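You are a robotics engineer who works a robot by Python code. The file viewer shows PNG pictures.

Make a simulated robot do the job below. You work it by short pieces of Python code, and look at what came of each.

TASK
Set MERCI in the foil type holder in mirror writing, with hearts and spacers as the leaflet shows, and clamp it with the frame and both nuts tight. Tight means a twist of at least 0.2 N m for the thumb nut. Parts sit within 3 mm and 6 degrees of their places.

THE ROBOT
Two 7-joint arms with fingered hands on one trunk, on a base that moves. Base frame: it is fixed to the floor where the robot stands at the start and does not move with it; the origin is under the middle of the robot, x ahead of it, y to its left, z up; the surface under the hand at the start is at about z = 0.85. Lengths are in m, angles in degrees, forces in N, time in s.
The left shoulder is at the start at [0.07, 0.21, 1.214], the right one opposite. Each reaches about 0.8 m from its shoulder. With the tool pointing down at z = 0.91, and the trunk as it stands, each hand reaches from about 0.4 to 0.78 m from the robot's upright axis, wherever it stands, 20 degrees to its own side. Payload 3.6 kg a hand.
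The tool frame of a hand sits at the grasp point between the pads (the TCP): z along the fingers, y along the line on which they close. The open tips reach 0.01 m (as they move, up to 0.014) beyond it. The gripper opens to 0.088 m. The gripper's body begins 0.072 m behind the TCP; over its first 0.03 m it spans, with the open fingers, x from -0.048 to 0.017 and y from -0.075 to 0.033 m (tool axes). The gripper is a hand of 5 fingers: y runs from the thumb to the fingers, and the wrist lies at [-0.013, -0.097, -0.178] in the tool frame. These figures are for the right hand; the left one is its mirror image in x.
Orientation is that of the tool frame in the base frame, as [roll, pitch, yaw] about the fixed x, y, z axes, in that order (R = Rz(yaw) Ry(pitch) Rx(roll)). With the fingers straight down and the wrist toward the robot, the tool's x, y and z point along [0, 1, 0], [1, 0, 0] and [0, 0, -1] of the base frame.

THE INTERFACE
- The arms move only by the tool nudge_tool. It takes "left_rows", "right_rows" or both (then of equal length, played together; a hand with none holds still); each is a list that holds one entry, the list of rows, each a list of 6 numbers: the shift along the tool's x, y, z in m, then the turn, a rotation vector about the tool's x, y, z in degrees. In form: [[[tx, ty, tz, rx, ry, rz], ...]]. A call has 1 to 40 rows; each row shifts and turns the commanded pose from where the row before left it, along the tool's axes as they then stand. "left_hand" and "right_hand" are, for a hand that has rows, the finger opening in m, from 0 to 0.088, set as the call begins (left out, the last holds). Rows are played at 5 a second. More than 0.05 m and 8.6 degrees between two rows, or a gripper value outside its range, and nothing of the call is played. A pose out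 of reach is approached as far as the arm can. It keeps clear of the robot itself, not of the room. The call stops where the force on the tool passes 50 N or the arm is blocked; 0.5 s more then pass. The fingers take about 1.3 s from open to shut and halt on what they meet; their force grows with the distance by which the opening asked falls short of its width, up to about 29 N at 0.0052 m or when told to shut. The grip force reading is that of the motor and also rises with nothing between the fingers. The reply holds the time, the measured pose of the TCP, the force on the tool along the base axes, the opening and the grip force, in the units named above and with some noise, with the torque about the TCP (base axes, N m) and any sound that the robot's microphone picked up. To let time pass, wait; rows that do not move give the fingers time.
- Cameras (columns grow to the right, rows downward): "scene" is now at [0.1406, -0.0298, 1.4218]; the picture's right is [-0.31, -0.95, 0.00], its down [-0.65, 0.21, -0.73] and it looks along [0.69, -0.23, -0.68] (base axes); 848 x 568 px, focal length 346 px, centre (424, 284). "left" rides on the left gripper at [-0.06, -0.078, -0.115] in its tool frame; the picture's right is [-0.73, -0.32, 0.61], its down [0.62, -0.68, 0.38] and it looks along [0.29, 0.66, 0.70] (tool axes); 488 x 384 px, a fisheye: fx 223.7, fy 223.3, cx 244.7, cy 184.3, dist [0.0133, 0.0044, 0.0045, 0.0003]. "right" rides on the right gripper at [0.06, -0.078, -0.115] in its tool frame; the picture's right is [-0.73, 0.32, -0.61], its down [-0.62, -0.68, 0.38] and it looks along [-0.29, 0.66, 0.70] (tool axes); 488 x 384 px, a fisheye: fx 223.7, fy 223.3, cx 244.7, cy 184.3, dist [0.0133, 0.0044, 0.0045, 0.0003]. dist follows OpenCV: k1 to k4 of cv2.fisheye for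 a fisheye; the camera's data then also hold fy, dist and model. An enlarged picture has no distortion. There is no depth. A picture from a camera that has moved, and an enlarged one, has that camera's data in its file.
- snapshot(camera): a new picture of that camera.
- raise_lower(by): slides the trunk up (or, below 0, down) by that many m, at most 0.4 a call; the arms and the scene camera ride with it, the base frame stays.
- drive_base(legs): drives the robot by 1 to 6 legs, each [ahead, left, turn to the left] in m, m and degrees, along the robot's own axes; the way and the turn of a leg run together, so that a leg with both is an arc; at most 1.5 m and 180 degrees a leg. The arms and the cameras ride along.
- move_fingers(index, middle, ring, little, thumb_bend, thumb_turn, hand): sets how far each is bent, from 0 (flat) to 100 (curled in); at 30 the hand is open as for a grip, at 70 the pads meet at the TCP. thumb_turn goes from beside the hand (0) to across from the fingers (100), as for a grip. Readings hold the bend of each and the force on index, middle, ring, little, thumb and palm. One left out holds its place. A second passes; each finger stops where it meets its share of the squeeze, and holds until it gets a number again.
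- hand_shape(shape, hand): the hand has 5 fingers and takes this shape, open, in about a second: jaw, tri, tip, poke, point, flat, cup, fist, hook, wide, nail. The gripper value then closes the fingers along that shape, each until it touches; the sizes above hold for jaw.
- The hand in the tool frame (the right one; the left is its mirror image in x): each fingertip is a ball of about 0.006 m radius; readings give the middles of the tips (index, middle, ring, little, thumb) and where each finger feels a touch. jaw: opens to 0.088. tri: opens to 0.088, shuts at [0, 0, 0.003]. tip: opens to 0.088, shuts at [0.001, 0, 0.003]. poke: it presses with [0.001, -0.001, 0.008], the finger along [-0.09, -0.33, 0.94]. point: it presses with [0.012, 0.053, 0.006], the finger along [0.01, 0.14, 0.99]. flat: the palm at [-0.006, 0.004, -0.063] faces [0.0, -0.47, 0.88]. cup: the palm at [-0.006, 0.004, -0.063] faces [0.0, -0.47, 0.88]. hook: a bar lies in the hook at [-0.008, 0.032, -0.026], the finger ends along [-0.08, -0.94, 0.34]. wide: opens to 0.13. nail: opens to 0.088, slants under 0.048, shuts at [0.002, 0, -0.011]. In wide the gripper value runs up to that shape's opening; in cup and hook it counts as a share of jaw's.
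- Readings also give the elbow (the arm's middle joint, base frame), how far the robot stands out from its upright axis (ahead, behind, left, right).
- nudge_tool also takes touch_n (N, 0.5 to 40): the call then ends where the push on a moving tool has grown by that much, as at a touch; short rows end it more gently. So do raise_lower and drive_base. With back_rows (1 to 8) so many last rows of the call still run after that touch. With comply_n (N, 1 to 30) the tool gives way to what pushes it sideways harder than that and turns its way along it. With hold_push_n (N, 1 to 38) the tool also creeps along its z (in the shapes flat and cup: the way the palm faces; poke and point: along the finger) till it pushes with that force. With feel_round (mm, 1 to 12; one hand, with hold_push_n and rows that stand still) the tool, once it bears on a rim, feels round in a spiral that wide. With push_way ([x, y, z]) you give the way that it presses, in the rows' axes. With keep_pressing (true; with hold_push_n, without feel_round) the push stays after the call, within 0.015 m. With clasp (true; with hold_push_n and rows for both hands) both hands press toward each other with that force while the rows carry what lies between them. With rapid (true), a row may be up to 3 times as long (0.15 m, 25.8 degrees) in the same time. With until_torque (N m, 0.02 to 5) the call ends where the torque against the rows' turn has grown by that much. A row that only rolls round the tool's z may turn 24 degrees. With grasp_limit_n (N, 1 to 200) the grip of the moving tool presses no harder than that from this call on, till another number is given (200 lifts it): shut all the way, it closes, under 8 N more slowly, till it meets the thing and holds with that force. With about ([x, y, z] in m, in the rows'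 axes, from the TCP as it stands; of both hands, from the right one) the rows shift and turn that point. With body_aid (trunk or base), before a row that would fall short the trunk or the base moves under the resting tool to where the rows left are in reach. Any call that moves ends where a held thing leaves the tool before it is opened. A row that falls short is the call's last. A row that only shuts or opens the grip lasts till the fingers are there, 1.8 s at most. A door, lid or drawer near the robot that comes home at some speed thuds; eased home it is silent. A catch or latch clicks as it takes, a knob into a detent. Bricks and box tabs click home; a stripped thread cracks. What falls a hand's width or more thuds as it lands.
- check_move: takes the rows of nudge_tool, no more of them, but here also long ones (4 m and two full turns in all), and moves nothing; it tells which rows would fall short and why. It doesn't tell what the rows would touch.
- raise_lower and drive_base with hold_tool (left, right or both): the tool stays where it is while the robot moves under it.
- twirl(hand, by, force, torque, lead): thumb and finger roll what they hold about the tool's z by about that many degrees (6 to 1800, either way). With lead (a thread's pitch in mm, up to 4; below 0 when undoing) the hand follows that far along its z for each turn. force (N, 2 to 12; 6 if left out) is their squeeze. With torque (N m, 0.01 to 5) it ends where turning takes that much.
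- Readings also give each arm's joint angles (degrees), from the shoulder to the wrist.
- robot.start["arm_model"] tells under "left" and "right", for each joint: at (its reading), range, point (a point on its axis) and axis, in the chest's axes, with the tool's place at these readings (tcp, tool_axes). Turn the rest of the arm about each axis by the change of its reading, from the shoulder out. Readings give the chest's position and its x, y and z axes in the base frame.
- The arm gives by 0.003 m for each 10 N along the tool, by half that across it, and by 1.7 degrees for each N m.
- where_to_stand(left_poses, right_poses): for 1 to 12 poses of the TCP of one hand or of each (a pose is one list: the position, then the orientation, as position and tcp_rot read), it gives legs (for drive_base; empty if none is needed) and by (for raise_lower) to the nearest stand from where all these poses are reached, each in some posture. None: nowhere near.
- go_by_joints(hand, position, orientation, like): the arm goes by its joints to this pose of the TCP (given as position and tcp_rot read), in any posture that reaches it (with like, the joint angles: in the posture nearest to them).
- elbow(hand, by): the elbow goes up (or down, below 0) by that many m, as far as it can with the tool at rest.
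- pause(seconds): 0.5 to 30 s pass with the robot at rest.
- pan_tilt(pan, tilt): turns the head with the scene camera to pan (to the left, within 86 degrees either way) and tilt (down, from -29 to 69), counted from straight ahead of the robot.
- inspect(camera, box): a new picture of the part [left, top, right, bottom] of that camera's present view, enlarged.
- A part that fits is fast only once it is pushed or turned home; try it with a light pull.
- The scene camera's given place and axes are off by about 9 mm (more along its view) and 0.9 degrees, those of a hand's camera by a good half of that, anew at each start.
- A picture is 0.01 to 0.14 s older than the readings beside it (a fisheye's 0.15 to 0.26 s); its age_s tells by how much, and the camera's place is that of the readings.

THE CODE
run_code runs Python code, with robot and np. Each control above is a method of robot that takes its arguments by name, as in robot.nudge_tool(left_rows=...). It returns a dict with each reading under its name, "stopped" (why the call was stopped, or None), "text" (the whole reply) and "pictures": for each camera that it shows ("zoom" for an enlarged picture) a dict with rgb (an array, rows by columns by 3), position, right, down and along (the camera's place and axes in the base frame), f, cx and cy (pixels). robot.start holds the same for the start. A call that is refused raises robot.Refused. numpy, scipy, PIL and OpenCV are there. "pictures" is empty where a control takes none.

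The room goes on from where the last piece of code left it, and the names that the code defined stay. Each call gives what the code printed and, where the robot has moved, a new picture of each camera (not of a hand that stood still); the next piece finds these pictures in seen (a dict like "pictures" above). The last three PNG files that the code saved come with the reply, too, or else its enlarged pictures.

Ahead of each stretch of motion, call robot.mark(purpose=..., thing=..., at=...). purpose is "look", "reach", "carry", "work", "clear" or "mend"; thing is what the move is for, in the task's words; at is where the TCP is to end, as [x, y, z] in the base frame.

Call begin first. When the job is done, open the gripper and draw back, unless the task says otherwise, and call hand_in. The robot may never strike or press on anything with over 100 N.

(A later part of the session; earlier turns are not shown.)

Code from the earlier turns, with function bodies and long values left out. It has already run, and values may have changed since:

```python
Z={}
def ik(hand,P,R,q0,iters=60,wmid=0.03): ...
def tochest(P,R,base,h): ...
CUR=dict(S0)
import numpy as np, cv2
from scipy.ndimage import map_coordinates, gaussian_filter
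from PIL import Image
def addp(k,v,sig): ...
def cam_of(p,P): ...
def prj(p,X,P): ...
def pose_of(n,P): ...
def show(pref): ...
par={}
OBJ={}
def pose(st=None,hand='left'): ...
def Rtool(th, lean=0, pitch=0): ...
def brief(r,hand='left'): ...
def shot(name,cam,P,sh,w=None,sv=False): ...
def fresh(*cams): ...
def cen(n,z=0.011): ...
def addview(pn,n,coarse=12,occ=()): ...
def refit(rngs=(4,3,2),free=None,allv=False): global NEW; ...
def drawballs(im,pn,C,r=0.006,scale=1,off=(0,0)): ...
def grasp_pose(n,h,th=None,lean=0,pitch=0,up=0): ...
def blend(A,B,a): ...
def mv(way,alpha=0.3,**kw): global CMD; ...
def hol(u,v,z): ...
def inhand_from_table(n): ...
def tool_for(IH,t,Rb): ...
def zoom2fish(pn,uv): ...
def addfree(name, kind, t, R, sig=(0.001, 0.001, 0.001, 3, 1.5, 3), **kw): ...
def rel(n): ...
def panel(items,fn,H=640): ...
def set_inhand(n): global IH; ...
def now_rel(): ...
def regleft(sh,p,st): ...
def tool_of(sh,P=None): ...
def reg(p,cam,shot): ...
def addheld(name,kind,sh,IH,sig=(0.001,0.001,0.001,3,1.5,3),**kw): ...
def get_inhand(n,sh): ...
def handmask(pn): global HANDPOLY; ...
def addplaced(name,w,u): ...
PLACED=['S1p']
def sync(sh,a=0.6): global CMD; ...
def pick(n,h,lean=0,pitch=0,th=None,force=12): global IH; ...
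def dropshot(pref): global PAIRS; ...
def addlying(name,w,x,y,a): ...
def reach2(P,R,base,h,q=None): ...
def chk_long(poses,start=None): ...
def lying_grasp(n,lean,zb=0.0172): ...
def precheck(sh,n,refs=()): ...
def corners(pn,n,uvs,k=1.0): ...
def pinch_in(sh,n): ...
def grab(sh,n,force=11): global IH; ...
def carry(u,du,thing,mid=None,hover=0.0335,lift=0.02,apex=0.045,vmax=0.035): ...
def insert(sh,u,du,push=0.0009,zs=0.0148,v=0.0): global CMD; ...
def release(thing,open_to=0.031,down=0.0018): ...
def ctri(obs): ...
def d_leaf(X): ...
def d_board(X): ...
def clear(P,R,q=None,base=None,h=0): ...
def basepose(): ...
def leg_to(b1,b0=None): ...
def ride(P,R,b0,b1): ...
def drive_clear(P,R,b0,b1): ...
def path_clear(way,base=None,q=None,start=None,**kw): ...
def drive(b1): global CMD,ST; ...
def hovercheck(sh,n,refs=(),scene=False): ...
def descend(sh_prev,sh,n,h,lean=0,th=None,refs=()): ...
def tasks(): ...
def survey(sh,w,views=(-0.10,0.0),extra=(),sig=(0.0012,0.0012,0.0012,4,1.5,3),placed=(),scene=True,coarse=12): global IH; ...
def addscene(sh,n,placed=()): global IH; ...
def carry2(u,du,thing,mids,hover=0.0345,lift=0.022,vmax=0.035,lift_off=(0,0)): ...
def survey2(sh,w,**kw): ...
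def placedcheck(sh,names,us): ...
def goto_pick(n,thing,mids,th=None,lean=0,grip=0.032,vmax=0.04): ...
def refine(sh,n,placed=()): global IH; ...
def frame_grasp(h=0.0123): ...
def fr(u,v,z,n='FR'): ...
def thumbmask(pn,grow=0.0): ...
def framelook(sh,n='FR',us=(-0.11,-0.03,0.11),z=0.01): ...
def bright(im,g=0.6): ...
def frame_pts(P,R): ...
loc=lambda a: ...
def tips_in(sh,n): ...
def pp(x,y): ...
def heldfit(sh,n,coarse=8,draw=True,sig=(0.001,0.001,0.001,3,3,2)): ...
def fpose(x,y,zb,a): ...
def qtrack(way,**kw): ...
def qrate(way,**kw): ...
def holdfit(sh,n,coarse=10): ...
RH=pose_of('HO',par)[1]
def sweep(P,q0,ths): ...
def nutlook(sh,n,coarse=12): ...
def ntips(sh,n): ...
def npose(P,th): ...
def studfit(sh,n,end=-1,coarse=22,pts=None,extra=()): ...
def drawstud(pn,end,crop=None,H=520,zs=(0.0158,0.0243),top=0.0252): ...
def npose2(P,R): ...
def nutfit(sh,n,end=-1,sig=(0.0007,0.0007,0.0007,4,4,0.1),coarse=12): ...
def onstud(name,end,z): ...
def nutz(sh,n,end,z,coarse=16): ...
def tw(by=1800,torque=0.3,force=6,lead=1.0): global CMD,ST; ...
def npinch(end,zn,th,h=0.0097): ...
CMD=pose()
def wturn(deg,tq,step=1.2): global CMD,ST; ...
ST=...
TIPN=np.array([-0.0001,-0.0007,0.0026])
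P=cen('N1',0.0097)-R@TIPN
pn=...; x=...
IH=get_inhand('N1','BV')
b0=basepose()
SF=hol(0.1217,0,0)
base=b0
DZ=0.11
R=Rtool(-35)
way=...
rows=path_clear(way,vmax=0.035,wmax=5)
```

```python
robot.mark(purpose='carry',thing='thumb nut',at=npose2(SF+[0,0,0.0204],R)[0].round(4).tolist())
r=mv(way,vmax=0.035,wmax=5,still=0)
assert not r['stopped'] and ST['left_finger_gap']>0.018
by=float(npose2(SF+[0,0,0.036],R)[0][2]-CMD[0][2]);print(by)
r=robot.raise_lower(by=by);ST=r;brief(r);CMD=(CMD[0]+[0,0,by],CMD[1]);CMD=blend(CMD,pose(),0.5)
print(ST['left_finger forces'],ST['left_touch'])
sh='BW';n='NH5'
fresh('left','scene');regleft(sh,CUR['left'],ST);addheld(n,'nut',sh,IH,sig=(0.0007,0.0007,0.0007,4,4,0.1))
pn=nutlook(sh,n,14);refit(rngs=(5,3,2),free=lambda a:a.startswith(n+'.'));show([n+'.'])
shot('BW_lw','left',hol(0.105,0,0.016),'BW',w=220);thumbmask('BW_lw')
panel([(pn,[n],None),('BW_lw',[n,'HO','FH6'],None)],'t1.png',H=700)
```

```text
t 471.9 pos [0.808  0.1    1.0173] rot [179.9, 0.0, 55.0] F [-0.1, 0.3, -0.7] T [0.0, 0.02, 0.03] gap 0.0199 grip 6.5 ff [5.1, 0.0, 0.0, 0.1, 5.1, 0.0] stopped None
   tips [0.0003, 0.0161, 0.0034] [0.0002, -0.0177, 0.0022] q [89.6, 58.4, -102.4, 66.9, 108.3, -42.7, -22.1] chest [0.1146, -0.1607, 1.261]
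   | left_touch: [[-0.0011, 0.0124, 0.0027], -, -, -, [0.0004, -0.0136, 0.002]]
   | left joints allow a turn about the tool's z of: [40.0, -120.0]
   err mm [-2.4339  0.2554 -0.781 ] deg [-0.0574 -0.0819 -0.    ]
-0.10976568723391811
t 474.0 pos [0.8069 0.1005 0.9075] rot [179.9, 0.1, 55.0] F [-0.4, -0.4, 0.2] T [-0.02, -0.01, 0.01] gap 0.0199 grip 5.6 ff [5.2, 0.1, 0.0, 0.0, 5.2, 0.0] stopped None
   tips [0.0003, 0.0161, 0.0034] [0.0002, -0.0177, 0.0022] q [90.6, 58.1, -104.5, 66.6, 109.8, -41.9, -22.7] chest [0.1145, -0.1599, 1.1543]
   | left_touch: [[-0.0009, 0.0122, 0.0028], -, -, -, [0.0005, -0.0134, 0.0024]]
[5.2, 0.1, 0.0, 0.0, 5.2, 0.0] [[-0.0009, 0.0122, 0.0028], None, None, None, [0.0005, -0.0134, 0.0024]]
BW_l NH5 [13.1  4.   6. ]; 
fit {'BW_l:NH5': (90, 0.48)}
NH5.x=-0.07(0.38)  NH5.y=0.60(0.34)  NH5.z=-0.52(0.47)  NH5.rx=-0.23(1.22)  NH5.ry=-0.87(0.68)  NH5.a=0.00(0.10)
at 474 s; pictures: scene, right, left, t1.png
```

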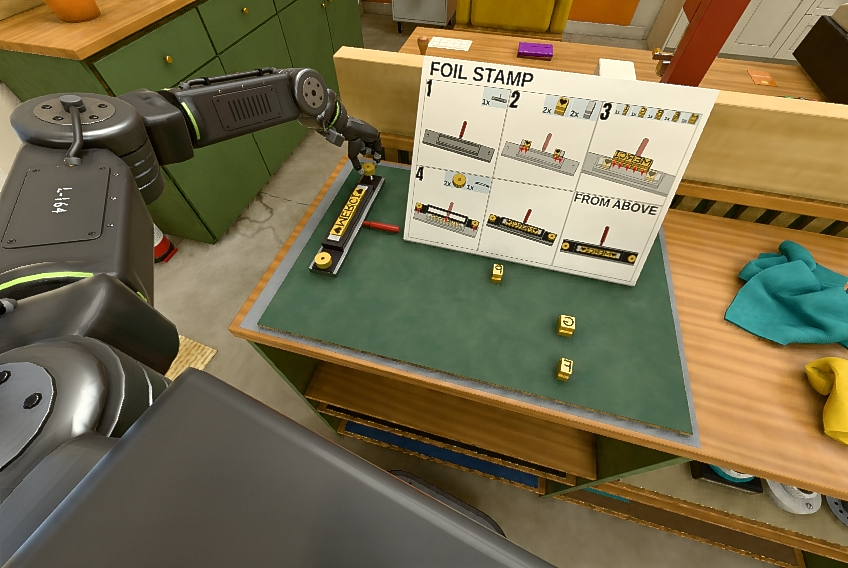

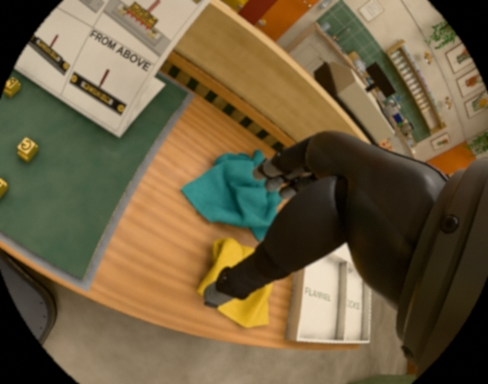

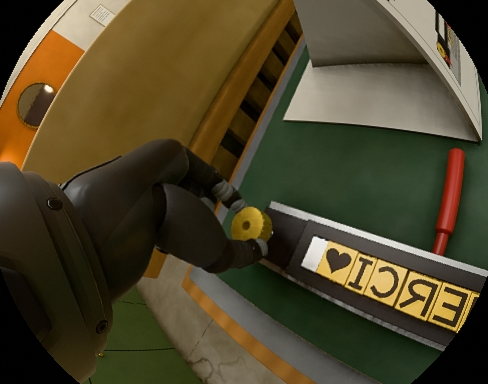

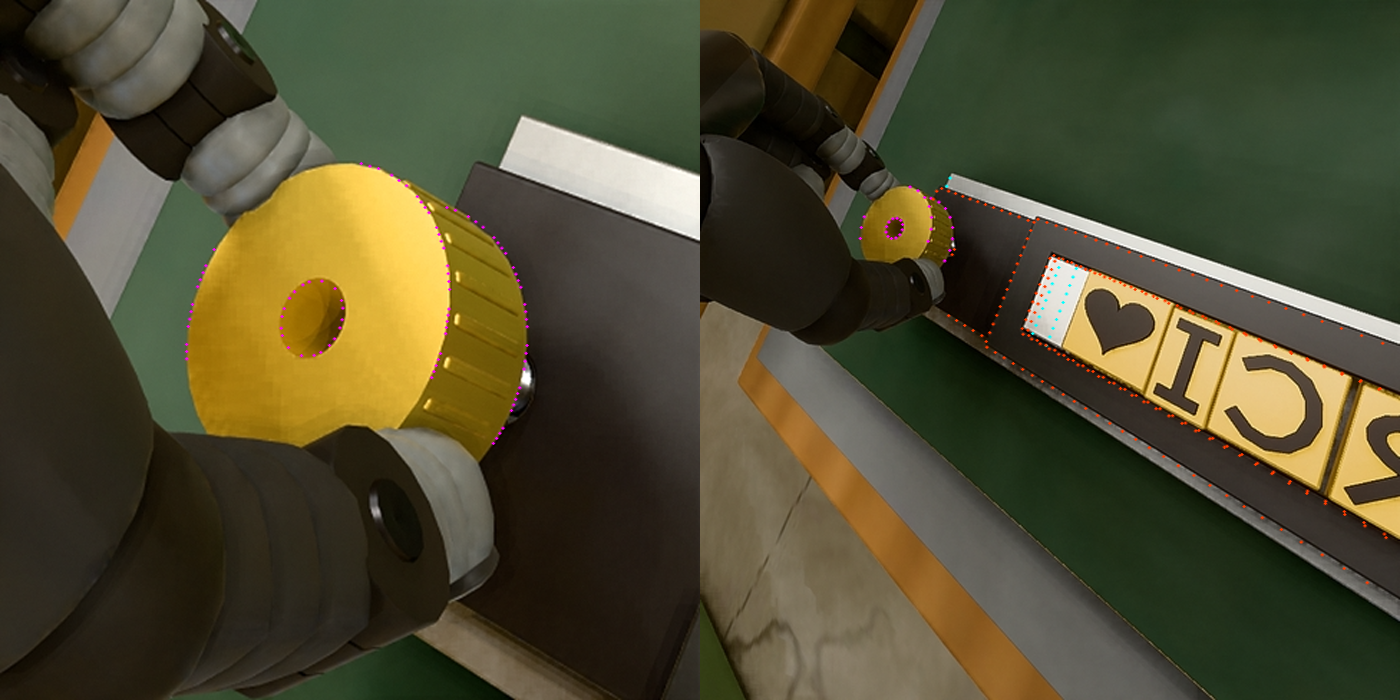

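```python
def _fs(P):
    t,Rh=pose_of('HO',P);return t+Rh@np.array([0,0,0.0124]),Rh
OBJ['FS']=dict(kind='frame',parent=_fs)
for k,s in zip(['x','y','z','rx','ry','a'],(0.0006,0.0006,0.0003,0.1,0.1,0.3)): addp('FS.'+k,0,s)
def farfit(sh,n,coarse=14,freeFS=True):
    out=[]
    for a,X,objs in (('a',hol(0.118,-0.014,0.014),['HO','FS']),('b',hol(0.078,0.0,0.03),['HO','FS','S2p','H2p']),('c',hol(0.04,0.0,0.03),['FS','H2p','Ip','Cp']),('d',hol(0.095,0.02,0.014),['HO','FS'])):
        pn=sh+'_l'+a;shot(pn,'left',X,sh);thumbmask(pn)
        for m in objs: addview(pn,m,coarse,occ=[k for k in ([n] if n else [])+(['FS'] if m=='HO' else [])+list(PLACED) if k!=m])
        out.append((pn,objs))
    refit(rngs=(6,4,2),free=lambda a:a.startswith(sh+'_') or (freeFS and a.startswith('FS.')))
    if n: print('rel',rel(n))
    print('frame',rel('FS'),'tool-read',(tool_of(sh)[0]-pose()[0])*1000)
    panel([(pn,objs+([n] if n else []),None) for pn,objs in out],'t1.png',H=480);return out
o=farfit('BW','NH5')
Image.fromarray(drawstud('BW_l',1,70,top=0.026,zs=(0.016,0.025))).save('t2.png')
```

```text
BW_la HO [ 4.8  6.  14. ]; BW_la FS [ 9.4 -2.  -2. ]; BW_lb HO [  4.4  11.  -14. ]; BW_lb FS [10.7 -2.   0. ]; BW_lb S2p [ 8. -6. -7.]; BW_lb H2p [  9.7   6.  -12. ]; BW_lc FS [14.8  4.  -2. ]; BW_lc H2p [ 8.9  6.  -8. ]; BW_lc Ip [ 8.8  2.  -4. ]; BW_lc Cp [10.3  5.  -2. ]; BW_ld HO [  4.4   9.  -11. ]; BW_ld FS [10.3 -2.   0. ]; 
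fit {'BW_la:HO': (8, 0.13), 'BW_la:FS': (134, 0.47), 'BW_lb:HO': (2, 0.42), 'BW_lb:FS': (127, 0.58), 'BW_lb:S2p': (67, 0.58), 'BW_lb:H2p': (130, 0.64), 'BW_lc:FS': (72, 0.44), 'BW_lc:H2p': (94, 0.5), 'BW_lc:Ip': (110, 0.5), 'BW_lc:Cp': (88, 0.44), 'BW_ld:HO': (2, 0.09), 'BW_ld:FS': (94, 0.64)}
rel (array([118.6975,   2.1743,  34.3369]), array([-0.8735, -0.1569, 26.744 ]))
frame (array([ 0.13  ,  0.5534, 12.4207]), array([ 0.0012, -0.0317,  0.2721])) tool-read [ 0.8977  0.9885 -0.5613]
at 474 s; pictures: t1.png, t2.png
```

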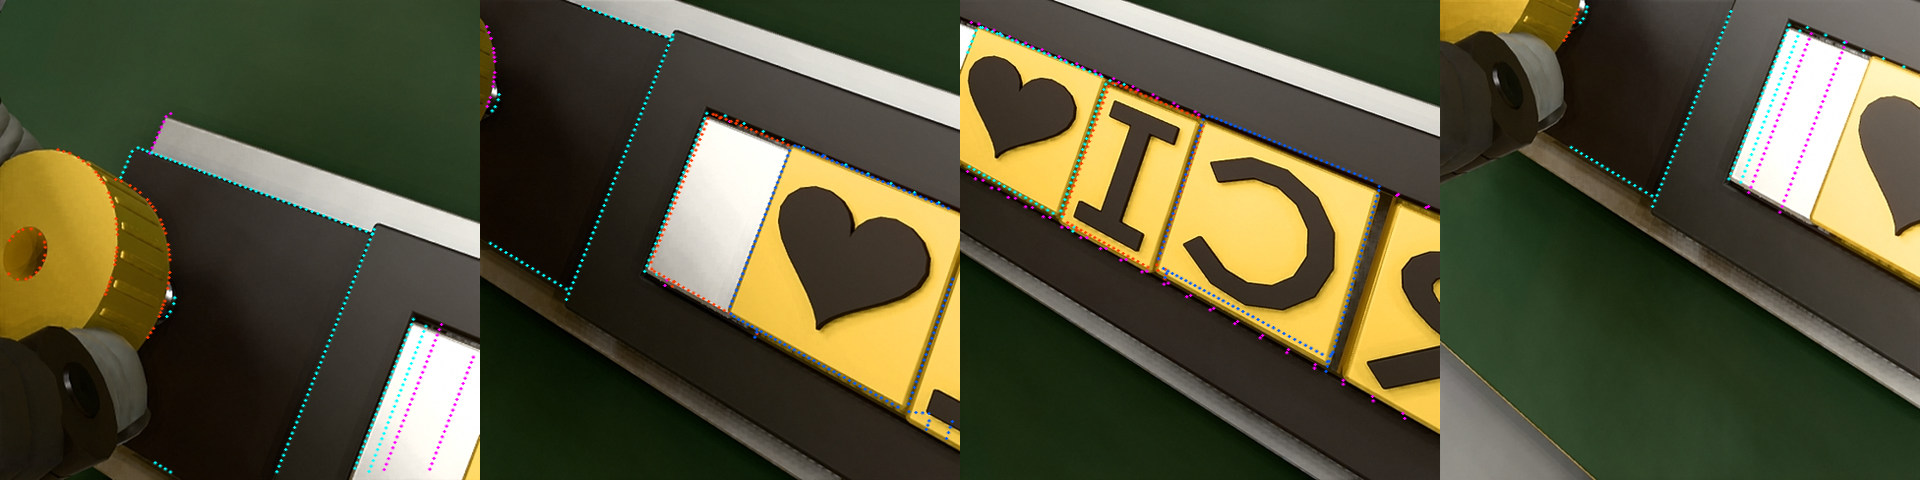

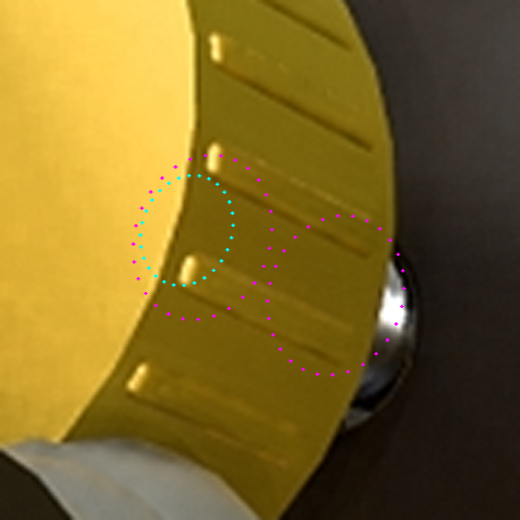

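```python
def framemask(pn,grow=4):
    z=Z[pn];m=np.zeros(z['rgb'].shape[:2],np.uint8);o,Rc=cam_of(z,par);t,Rf=pose_of('FS',par)
    boxes=[(u0,u0+0.0125,0.0197,0,0.016) for u0 in np.arange(-0.0875,0.087,0.0125)]+[(s*0.0875,s*0.1355,0.0197,0,0.0036) for s in (-1,1)]+[(u0,u0+0.0129,0.0105,0.016,0.024) for u0 in np.arange(-0.0775,0.077,0.0129)]
    for a,b,w_,z1,z2 in boxes:
        X=np.array([t+Rf@[u,v,zz] for u in (a,b) for v in (-w_,w_) for zz in (z1,z2)])
        if ((X-o)@Rc[:,2]).min()>0.01: cv2.fillConvexPoly(m,cv2.convexHull(np.clip(prj(z,X,par),-5000,5000).round().astype(np.int32)),1)
    z['mask']|=cv2.dilate(m,np.ones((2*grow+1,2*grow+1),np.uint8)).astype(bool)
def farfit(sh,n,coarse=12,draw=True):
    out=[]
    for a,X,objs in (('e',hol(0.118,-0.018,0.014),['HO']),('f',hol(0.095,0.024,0.012),['HO']),('g',hol(0.05,-0.024,0.012),['HO']),('h',hol(0.04,0.024,0.012),['HO']),('a',hol(0.118,-0.014,0.014),['FS']),('b',hol(0.078,0.0,0.03),['FS'])):
        pn=sh+'_l'+a;shot(pn,'left',X,sh);thumbmask(pn)
        if objs==['HO']: framemask(pn);addview(pn,'HO',coarse,occ=[n] if n else [])
        else: addview(pn,'FS',coarse,occ=([n] if n else [])+list(PLACED))
        out.append((pn,objs))
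    refit(rngs=(6,4,2),free=lambda a:a.startswith(sh+'_') or a.startswith('FS.'))
    if n: print('rel',rel(n))
    print('frame',rel('FS'),'tool-read',(tool_of(sh)[0]-pose()[0])*1000)
    if draw: panel([(pn,objs,None) for pn,objs in out[:4]],'t1.png',H=480)
    return out
for a in 'abcd': dropshot('BW_l'+a)
o=farfit('BW','NH5')
Image.fromarray(drawstud('BW_l',1,70,top=0.026,zs=(0.016,0.025))).save('t2.png')
```

```text
BW_le HO not seen
BW_lf HO not seen
BW_lg HO not seen
BW_lh HO not seen
BW_la FS [9.5 1.  1. ]; BW_lb FS [10.8 -1.   0. ]; 
fit {'BW_la:FS': (133, 0.51), 'BW_lb:FS': (126, 0.48)}
rel (array([118.4658,   1.089 ,  34.8244]), array([-0.8665, -0.1171, 26.7433]))
frame (array([ 0.1065, -0.0526, 12.5012]), array([-0.0175, -0.0113,  0.003 ])) tool-read [ 0.6475 -0.0832 -0.0739]
at 474 s; pictures: t1.png, t2.png
```

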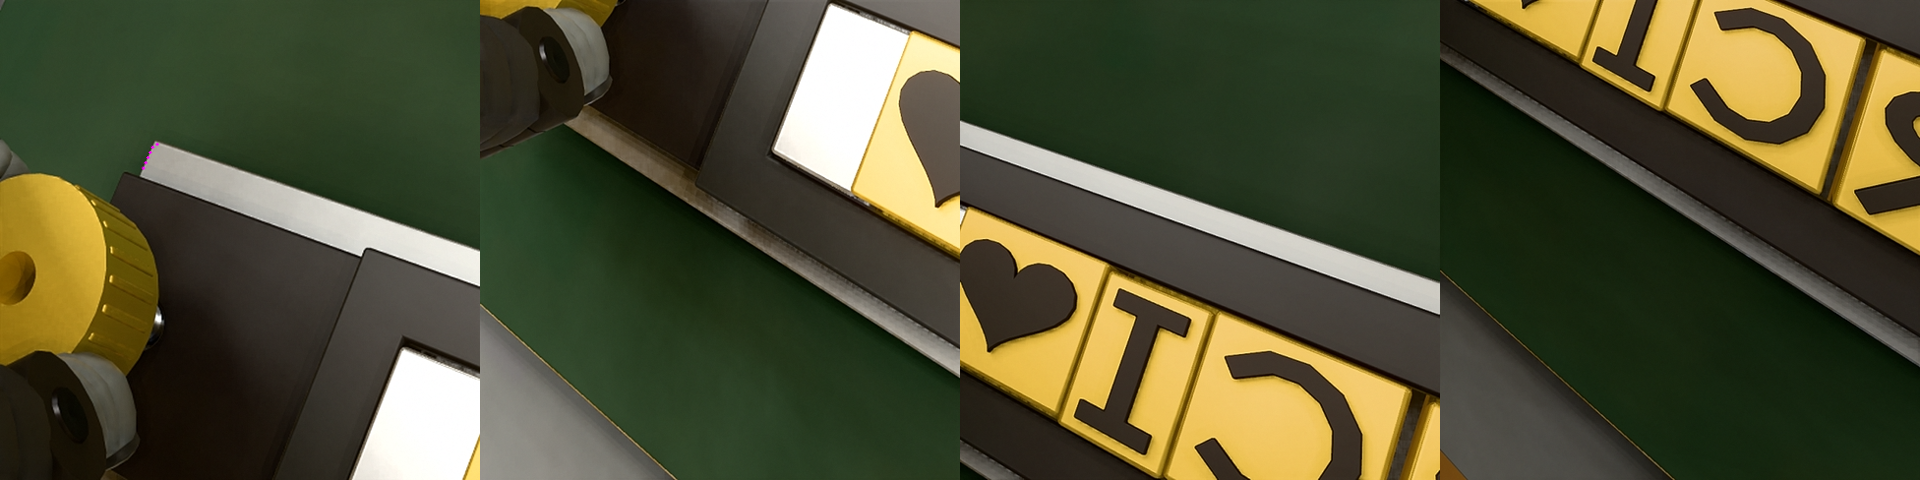

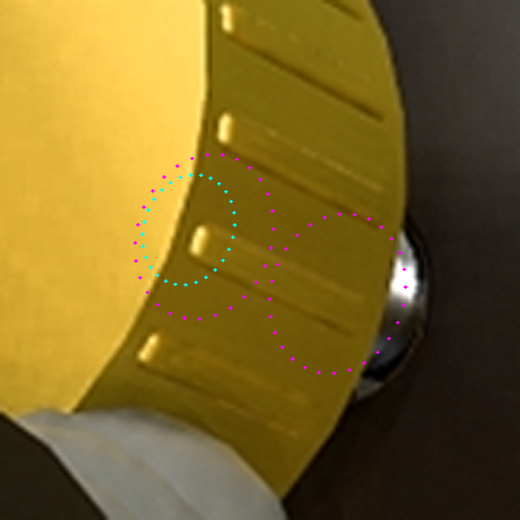

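```python
def edgeoff(pn,A,B,nrm,n=14,rng=0.002):
    z=Z[pn];g=gaussian_filter(z['rgb'].astype(float),(0.8,0.8,0));out=[];ds=np.linspace(-rng,rng,81);H,W=g.shape[:2]
    for s in np.linspace(0,1,n):
        X=A+(B-A)*s;uv=prj(z,X+ds[:,None]*nrm,par)
        if uv.min()<3 or uv[:,0].max()>W-4 or uv[:,1].max()>H-4: continue
        pr=np.stack([map_coordinates(g[...,c],[uv[:,1],uv[:,0]],order=1) for c in range(3)],1);gr=np.linalg.norm(np.gradient(pr,axis=0),axis=1);i=gr.argmax();w=gr[max(i-3,0):i+4];out.append((ds[max(i-3,0):i+4]*w).sum()/w.sum()*1000)
    return np.round(out,2)
def platecheck(sh):
    W=par['h.W']/2;L=par['h.L']/2;hp=par['h.hp'];ev=RH[:,1];eu=RH[:,0]
    a=edgeoff(sh+'_le',hol(0.132,-W,hp),hol(0.095,-W,hp),ev,8);b=edgeoff(sh+'_lg',hol(0.07,-W,hp),hol(0.03,-W,hp),ev,8)
    c=edgeoff(sh+'_lf',hol(0.105,W,hp),hol(0.07,W,hp),ev,8);d=edgeoff(sh+'_lh',hol(0.06,W,hp),hol(0.02,W,hp),ev,8)
    e=edgeoff(sh+'_le',hol(L,-W+0.001,hp),hol(L,-W+0.004,hp),eu,4)
    print('right far',a,'\nright mid',b,'\nleft far',c,'\nleft mid',d,'\nend',e);return np.median(e),np.median(a),np.median(c)
print(platecheck('BW'))
```

```text
right far [-0.25 -0.25 -0.29 -0.29 -0.26 -0.26 -0.3  -0.3 ] 
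right mid [-0.36 -0.36 -0.36 -0.4  -0.4  -0.4  -0.4  -0.4 ] 
left far [-0.4  -0.4  -0.39 -0.4  -0.4  -0.43 -0.44 -0.42] 
left mid [-0.51 -0.55 -0.55 -0.64 -0.55 -0.5  -0.49 -0.5 ] 
end [0.05 0.05 0.05 0.01]
(np.float64(0.05), np.float64(-0.275), np.float64(-0.4))
at 474 s; pictures: none, as the robot has not moved
```

```python
IH=get_inhand('NH5','BW');sync('BW',0.9);R=Rtool(-35)
SF=hol(0.12165,-0.0003,0)
robot.mark(purpose='carry',thing='thumb nut',at=npose2(SF+[0,0,0.0204],R)[0].round(4).tolist())
r=mv([(*npose2(SF+[0,0,0.0285],R),0.0025)],still=4)
def farnut(sh,n):
    fresh('left','scene');regleft(sh,CUR['left'],ST);addheld(n,'nut',sh,IH,sig=(0.0004,0.0004,0.0004,3,3,0.1))
    pn=nutlook(sh,n,10);refit(rngs=(5,3,2),free=lambda a:a.startswith(n+'.'));show([n+'.'])
    o=farfit(sh,n,coarse=16,draw=False);e,a,c=platecheck(sh);x=rel(n)[0]-[e,(a+c)/2,0];print('nut vs holder',x)
    panel([(pn,[n],None),(sh+'_la',['FS'],None),(sh+'_lb',['FS'],None)],'t1.png',H=560);return x,np.array([e,(a+c)/2,0])/1000
x,off=farnut('BX','NH6')
```

```text
t 475.8 pos [0.8111 0.0984 0.8999] rot [179.9, 0.1, 55.0] F [0.5, 0.7, -0.3] T [-0.02, -0.01, -0.03] gap 0.0199 grip 5.9 ff [5.1, 0.0, 0.0, 0.1, 5.1, 0.0] stopped None
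   tips [0.0003, 0.0161, 0.0034] [-0.0013, -0.0176, 0.0034] q [89.6, 57.3, -104.2, 65.5, 110.2, -41.4, -23.3] chest [0.1146, -0.1599, 1.1543]
   | left_mean force: [0.1, 0.02, -0.85]
   | left_touch: [[-0.001, 0.0123, 0.0038], -, -, -, [0.0002, -0.0131, 0.0026]]
   | right_mean force: [0.01, 0.14, 0.08]
   | left joints allow a turn about the tool's z of: [40.0, -120.0]
   err mm [ 0.3975 -0.5363 -1.2021] deg [-0.1393 -0.0246  0.0001]
BX_l NH6 [14.2  3.  -1. ]; 
fit {'BX_l:NH6': (85, 0.2)}
NH6.x=-0.29(0.25)  NH6.y=0.03(0.26)  NH6.z=-0.23(0.31)  NH6.rx=0.76(1.06)  NH6.ry=-0.13(0.64)  NH6.a=-0.00(0.10)
BX_le HO not seen
BX_lf HO not seen
BX_lg HO not seen
BX_lh HO not seen
BX_la FS [ 9.3 -1.  -1. ]; BX_lb FS [ 9.8 -1.  -1. ]; 
fit {'BX_la:FS': (124, 0.36), 'BX_lb:FS': (111, 0.47)}
rel (array([120.8596,  -0.7106,  27.5775]), array([-0.627 , -0.8387, 26.7725]))
frame (array([ 0.1307, -0.0477, 12.474 ]), array([-0.0055, -0.0221, -0.0026])) tool-read [-0.9227  0.2744  0.5158]
right far [-0.25 -0.25 -0.26 -0.34 -0.34 -0.3  -0.31 -0.31] 
right mid [-0.35 -0.36 -0.35 -0.36 -0.36 -0.36 -0.4  -0.45] 
left far [-0.53 -0.5  -0.54 -0.55 -0.54 -0.56 -0.59 -0.6 ] 
left mid [-0.79 -0.8  -0.8  -0.71 -0.66 -0.65 -0.65 -0.67] 
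end [0.06 0.01 0.05 0.05]
nut vs holder [120.8096  -0.2856  27.5775]
at 476 s; pictures: scene, left, t1.png
```

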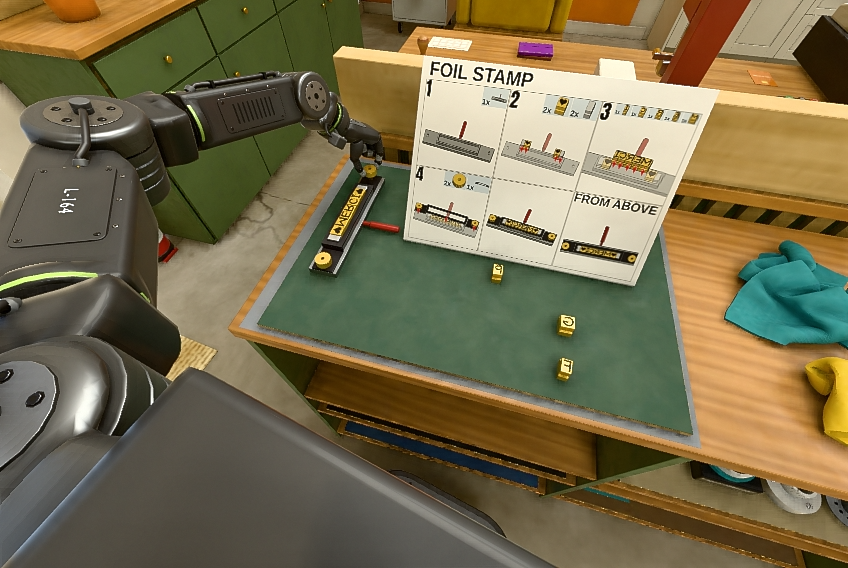

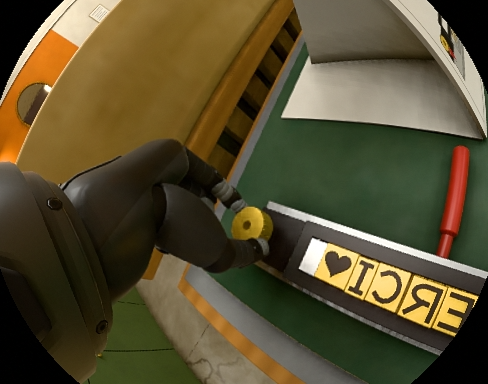

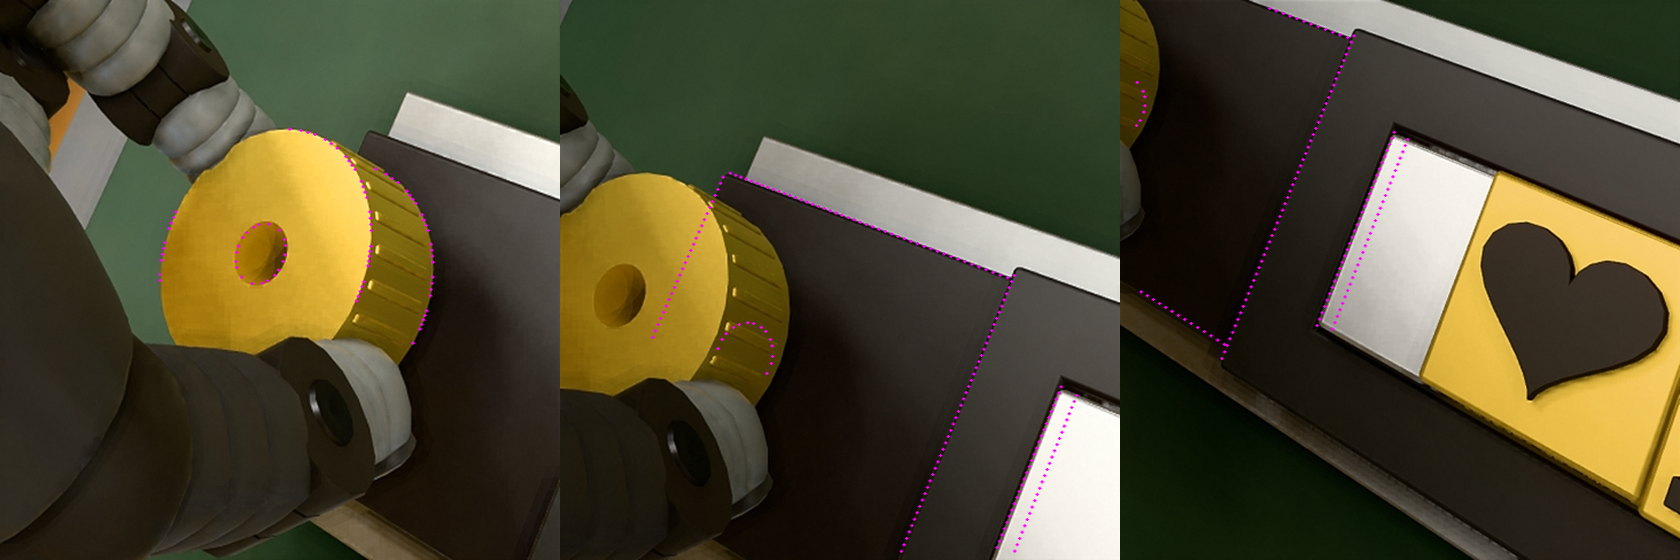

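```python
IH=get_inhand('NH6','BX');sync('BX',0.9)
SF=hol(0.12155,-0.0004,0)
robot.mark(purpose='carry',thing='thumb nut',at=npose2(SF+[0,0,0.0204],R)[0].round(4).tolist())
r=mv([(*npose2(SF+[0,0,0.0265],R),0.0005),(*npose2(SF+[0,0,0.018],R),0.0009)],touch_n=2.5,still=2,smooth=False)
print(ST['left_finger forces'],ST['left_touch'])
x,off=farnut('BY','NH7')
```

```text
t 478.9 pos [0.8104 0.098  0.895 ] rot [179.9, 0.1, 55.0] F [1.9, 0.7, -1.6] T [-0.03, 0.01, 0.02] gap 0.0197 grip 5.8 ff [5.7, 0.1, 0.0, 0.1, 4.7, 0.1] stopped stopped in row 13 (left hand): the force on the tool changed by as much as was asked; the commanded pose now lies on the row's line, as far along as the tool got
   tips [-0.0004, 0.0156, 0.0044] [-0.0013, -0.0172, 0.003] q [88.5, 57.0, -103.8, 64.8, 110.4, -40.7, -24.0] chest [0.1127, -0.1592, 1.1529]
   | left_touch: [[-0.0013, 0.0118, 0.0039], -, -, -, [-0.0002, -0.013, 0.0028]]
   | left joints allow a turn about the tool's z of: [40.0, -120.0]
   | stopped in row 13 (left hand): the force on the tool changed by as much as was asked; the commanded pose now lies on the row's line, as far along as the tool got
   err mm [-0.467  -0.9354  4.1605] deg [-0.1393 -0.0246  0.0001]
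[5.7, 0.1, 0.0, 0.1, 4.7, 0.1] [[-0.0013, 0.0118, 0.0039], None, None, None, [-0.0002, -0.013, 0.0028]]
BY_l NH7 [12.3 -3.   0. ]; 
fit {'BY_l:NH7': (83, 0.22)}
NH7.x=0.10(0.25)  NH7.y=-0.02(0.25)  NH7.z=0.03(0.31)  NH7.rx=-0.14(1.01)  NH7.ry=1.34(0.62)  NH7.a=-0.00(0.10)
BY_le HO not seen
BY_lf HO not seen
BY_lg HO not seen
BY_lh HO not seen
BY_la FS [ 9.1  1.  -8. ]; BY_lb FS [ 9.5  1.  -6. ]; 
fit {'BY_la:FS': (127, 0.59), 'BY_lb:FS': (107, 0.44)}
rel (array([121.3218,  -0.2543,  21.3011]), array([ 0.4998, -0.1941, 26.7969]))
frame (array([ 0.1077, -0.0738, 12.5171]), array([-0.0136, -0.0229,  0.0039])) tool-read [ 0.1534  1.0783 -0.8886]
right far [-0.36 -0.44 -0.44 -0.41 -0.41 -0.49 -0.49 -0.46] 
right mid [-0.46 -0.5  -0.55 -0.55 -0.59 -0.56 -0.55 -0.56] 
left far [-0.1  -0.14 -0.12 -0.16 -0.19 -0.19 -0.17 -0.21] 
left mid [-0.39 -0.26 -0.26 -0.35 -0.3  -0.3  -0.3  -0.3 ] 
end [0.45 0.49 0.41 0.45]
nut vs holder [120.8718   0.0482  21.3011]
at 479 s; pictures: scene, left, t1.png
```

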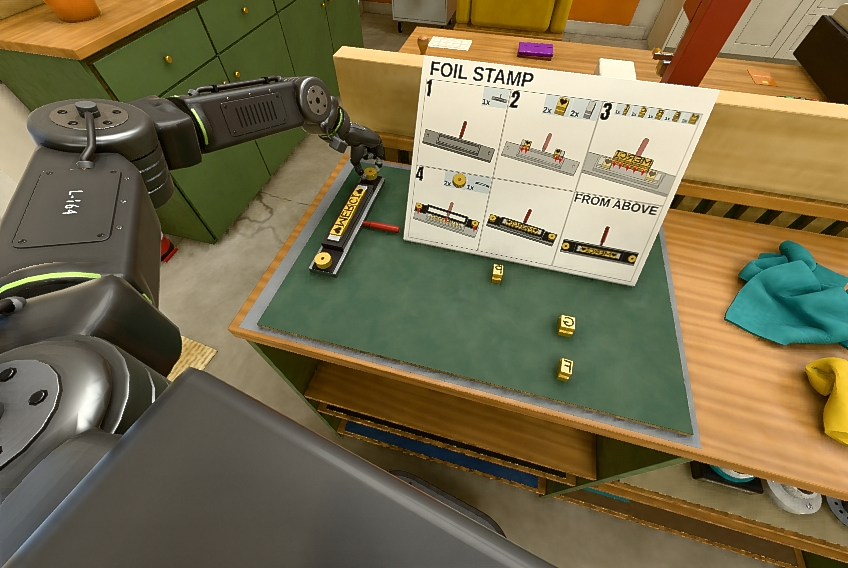

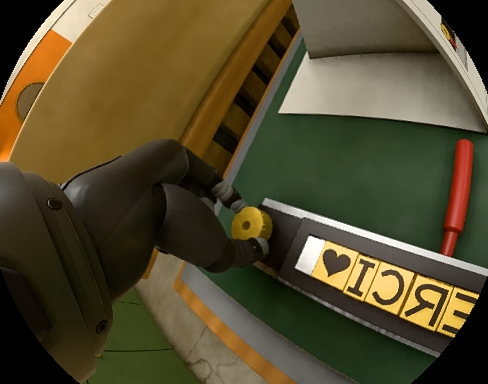

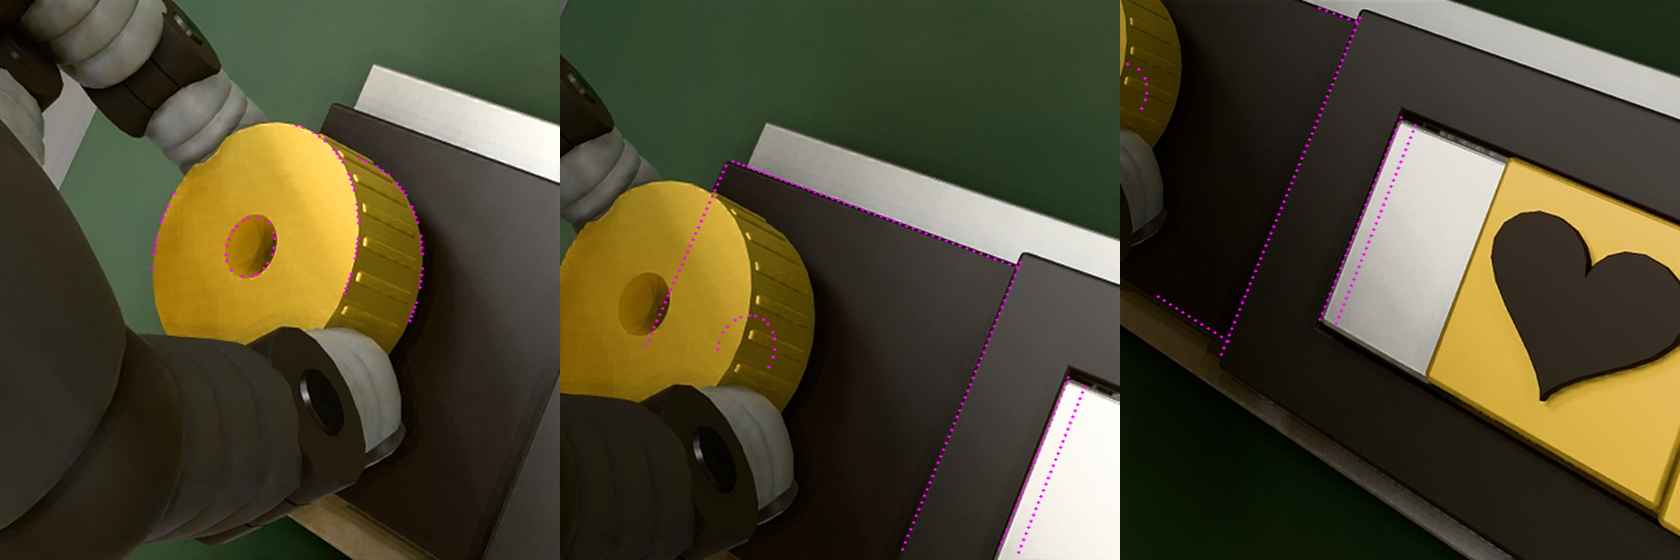

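```python
robot.mark(purpose='carry',thing='thumb nut',at=(CMD[0]+[0.0006,0,-0.0015]).round(4).tolist())
P0=CMD[0].copy()
r=mv([(P0+[0.0007,0.0001,-0.0002],None,0.0004)],still=2,smooth=False)
r=mv([(CMD[0]+[0,0,-0.004],None,0.0006)],touch_n=2.2,still=2,smooth=False)
print(ST['left_finger forces'],ST['left_touch'])
x,off=farnut('BZ','NH8')
```

```text
t 479.8 pos [0.8105 0.098  0.8948] rot [-179.7, -0.2, 55.2] F [0.5, -0.1, -0.8] T [-0.01, -0.02, 0.01] gap 0.0194 grip 6.0 ff [5.6, 0.0, 0.0, 0.0, 5.3, 0.0] stopped None
   tips [-0.0004, 0.0156, 0.0044] [0.0, -0.0173, 0.0035] q [88.6, 56.6, -104.0, 64.6, 110.0, -41.0, -23.7] chest [0.1122, -0.1594, 1.153]
   | left_mean force: [0.35, 0.29, -1.12]
   | left_touch: [[-0.0009, 0.0119, 0.0035], -, -, -, [-0.0001, -0.0132, 0.0019]]
   | right_mean force: [0.08, 0.23, 0.22]
   | left joints allow a turn about the tool's z of: [30.0, -120.0]
   err mm [-0.6 -0.1  0. ] deg [0.4749 0.1564 0.2003]
t 481.6 pos [0.8105 0.098  0.8945] rot [-179.7, -0.2, 55.2] F [-0.8, 0.3, 0.4] T [-0.01, 0.0, 0.01] gap 0.0194 grip 6.5 ff [5.2, 0.0, 0.0, 0.1, 5.8, 0.0] stopped stopped in row 6 (left hand): the force on the tool changed by as much as was asked; the commanded pose now lies on the row's line, as far along as the tool got
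   tips [-0.0004, 0.0156, 0.0044] [0.0, -0.0173, 0.0035] q [88.4, 56.5, -103.9, 64.4, 110.0, -41.1, -23.8] chest [0.1147, -0.16, 1.1523]
   | left_touch: [[-0.0002, 0.012, 0.0047], -, -, -, [0.0001, -0.0125, 0.0027]]
   | left joints allow a turn about the tool's z of: [30.0, -120.0]
   | stopped in row 6 (left hand): the force on the tool changed by as much as was asked; the commanded pose now lies on the row's line, as far along as the tool got
   err mm [-0.42 -0.07  3.7 ] deg [0.3324 0.1095 0.1402]
[5.2, 0.0, 0.0, 0.1, 5.8, 0.0] [[-0.0002, 0.012, 0.0047], None, None, None, [0.0001, -0.0125, 0.0027]]
BZ_l NH8 [13. -5.  1.]; 
fit {'BZ_l:NH8': (88, 0.13)}
NH8.x=0.17(0.24)  NH8.y=-0.08(0.25)  NH8.z=0.17(0.30)  NH8.rx=-0.56(1.01)  NH8.ry=1.39(0.60)  NH8.a=-0.00(0.10)
BZ_le HO not seen
BZ_lf HO not seen
BZ_lg HO not seen
BZ_lh HO not seen
BZ_la FS [ 9.1  1.  -7. ]; BZ_lb FS [ 9.5  0.  -5. ]; 
fit {'BZ_la:FS': (128, 0.56), 'BZ_lb:FS': (107, 0.39)}
rel (array([121.6202,  -0.2739,  20.7569]), array([ 0.5647, -0.2895, 26.866 ]))
frame (array([ 0.0817, -0.0897, 12.5625]), array([-0.0226, -0.0261,  0.0081])) tool-read [ 0.3035  0.9678 -1.0741]
right far [-0.39 -0.4  -0.45 -0.41 -0.41 -0.49 -0.49 -0.49] 
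right mid [-0.55 -0.64 -0.61 -0.61 -0.65 -0.69 -0.66 -0.66] 
left far [-0.2  -0.21 -0.24 -0.25 -0.23 -0.26 -0.3  -0.34] 
left mid [-0.5  -0.55 -0.54 -0.4  -0.45 -0.41 -0.45 -0.46] 
end [0.44 0.4  0.36 0.4 ]
nut vs holder [121.2202   0.0636  20.7569]
at 482 s; pictures: scene, t1.png
```

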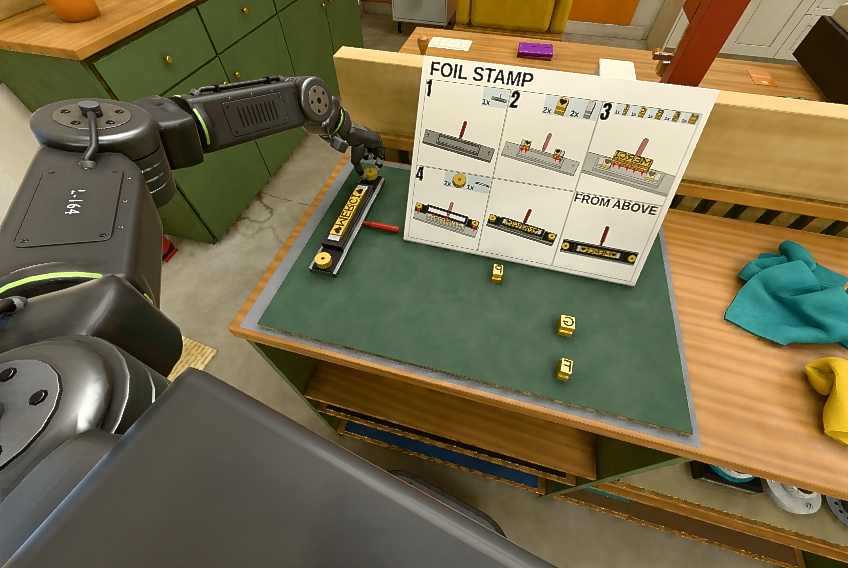

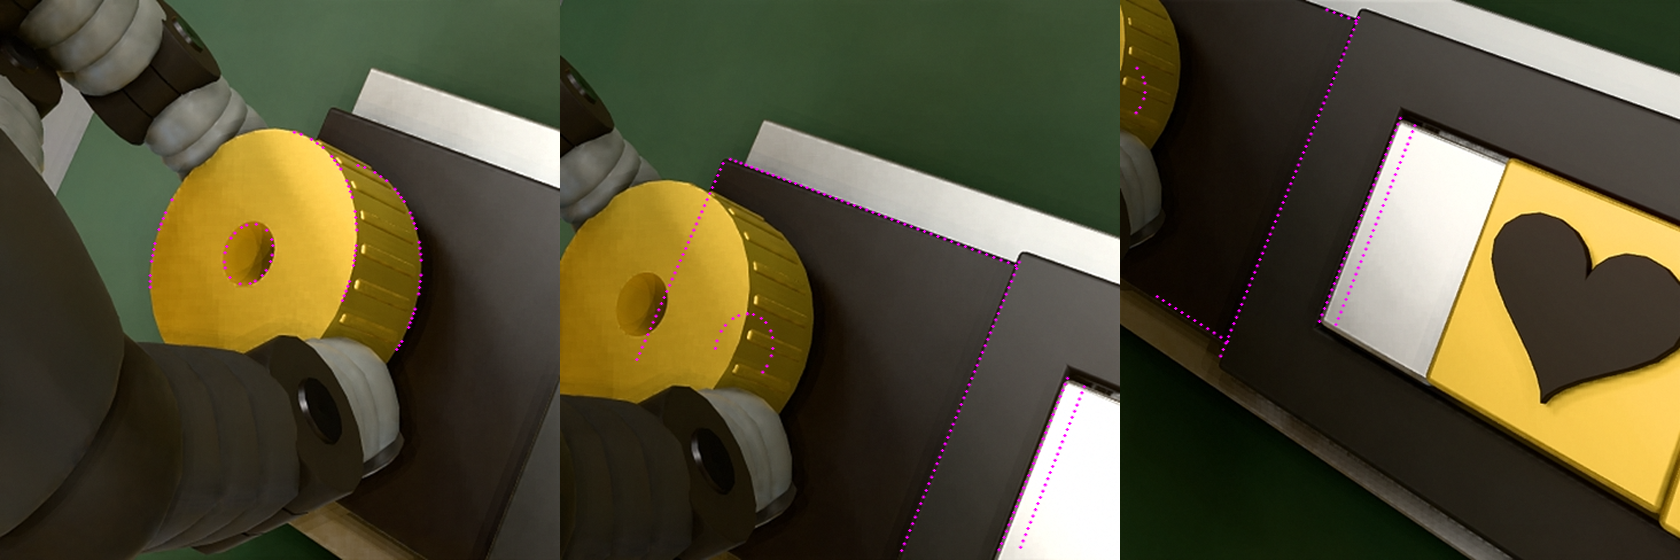

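```python
def tw2(by,force=6):
    global ST,CMD
    r=robot.twirl(hand='left',by=by,force=force,lead=1.0);ST=r;CMD=pose()
    print('\n'.join(l for l in r['text'].split('\n') if not l.startswith(('right','chest','head','stands','robot','trunk','left_elbow','left_bend','left_shape'))));print('stopped:',r['stopped']);return r
def farz(sh,n,z):
    fresh('left','scene');regleft(sh,CUR['left'],ST)
    def par_(P,z=z):
        t,Rh=pose_of('HO',P);return t+Rh@np.array([0.1217,-0.0003,z]),Rh
    OBJ[n]=dict(kind='nut',parent=par_)
    for k,s in zip(['x','y','z','rx','ry','a'],(0.0002,0.0002,0.003,1,1,0.1)): addp(n+'.'+k,0,s)
    o=farfit(sh,n,coarse=16,draw=False);pn=nutlook(sh,n,18);refit(rngs=(6,4,2),free=lambda a:a.startswith((n+'.',sh+'_')));print('rel',rel(n));ntips(sh,n)
    panel([(pn,[n],None),(sh+'_la',['FS'],None),(sh+'_lb',['FS'],None)],'t1.png',H=560)
robot.mark(purpose='work',thing='thumb nut',at=(pose()[0]-[0,0,0.004]).round(4).tolist())
r=tw2(950)
farz('CA','NF1',0.0181)
```

```text
clock: 537.0
left_position: [0.8115, 0.0988, 0.8915]
left_tcp_rot: [-179.7, -0.2, 55.2]
left_wrist_force: [0.2, -0.8, -0.4]
left_wrist_torque: [0.03, 0.01, -0.01]
left_finger_gap: 0.028
left_grasp_force: 0.0
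left_finger forces: [0.0, 0.1, 0.0, 0.0, 0.0, 0.1]
left_fingertips: [[0.0, 0.0205, 0.0041], [0.0072, -0.0019, -0.0429], [0.0219, -0.0052, -0.0501], [0.03, -0.0055, -0.0554], [-0.0018, -0.022, 0.0032]]
left_joint angles: [88.0, 56.4, -103.7, 64.0, 110.2, -40.9, -24.2]
fingers rolled: 950.0
strokes: 28
stopped: None
CA_le HO not seen
CA_lf HO not seen
CA_lg HO not seen
CA_lh HO not seen
CA_la FS [ 8.6 -2.  -8. ]; CA_lb FS [ 9.4 -1.  -6. ]; 
fit {'CA_la:FS': (127, 0.38), 'CA_lb:FS': (100, 0.6)}
rel (array([121.7,  -0.3,  18.1]), array([ 0.,  0., -0.]))
frame (array([ 0.0675, -0.1526, 12.5864]), array([-0.0286, -0.0231,  0.0378])) tool-read [-0.2141  0.8206 -0.807 ]
CA_l NF1 [14.1  2.   0. ]; 
fit {'CA_l:NF1': (107, 0.16)}
rel (array([121.7054,  -0.323 ,  17.6146]), array([ 0.2676,  0.029 , -0.0002]))
tips from nut base, tool axes [[1.6, 21.2, -9.5], [-0.2, -21.3, -10.4]] mid [ 0.66 -0.07 -9.99] tool-read [-0.23  0.83 -0.78]
at 537 s; pictures: scene, left, t1.png
```

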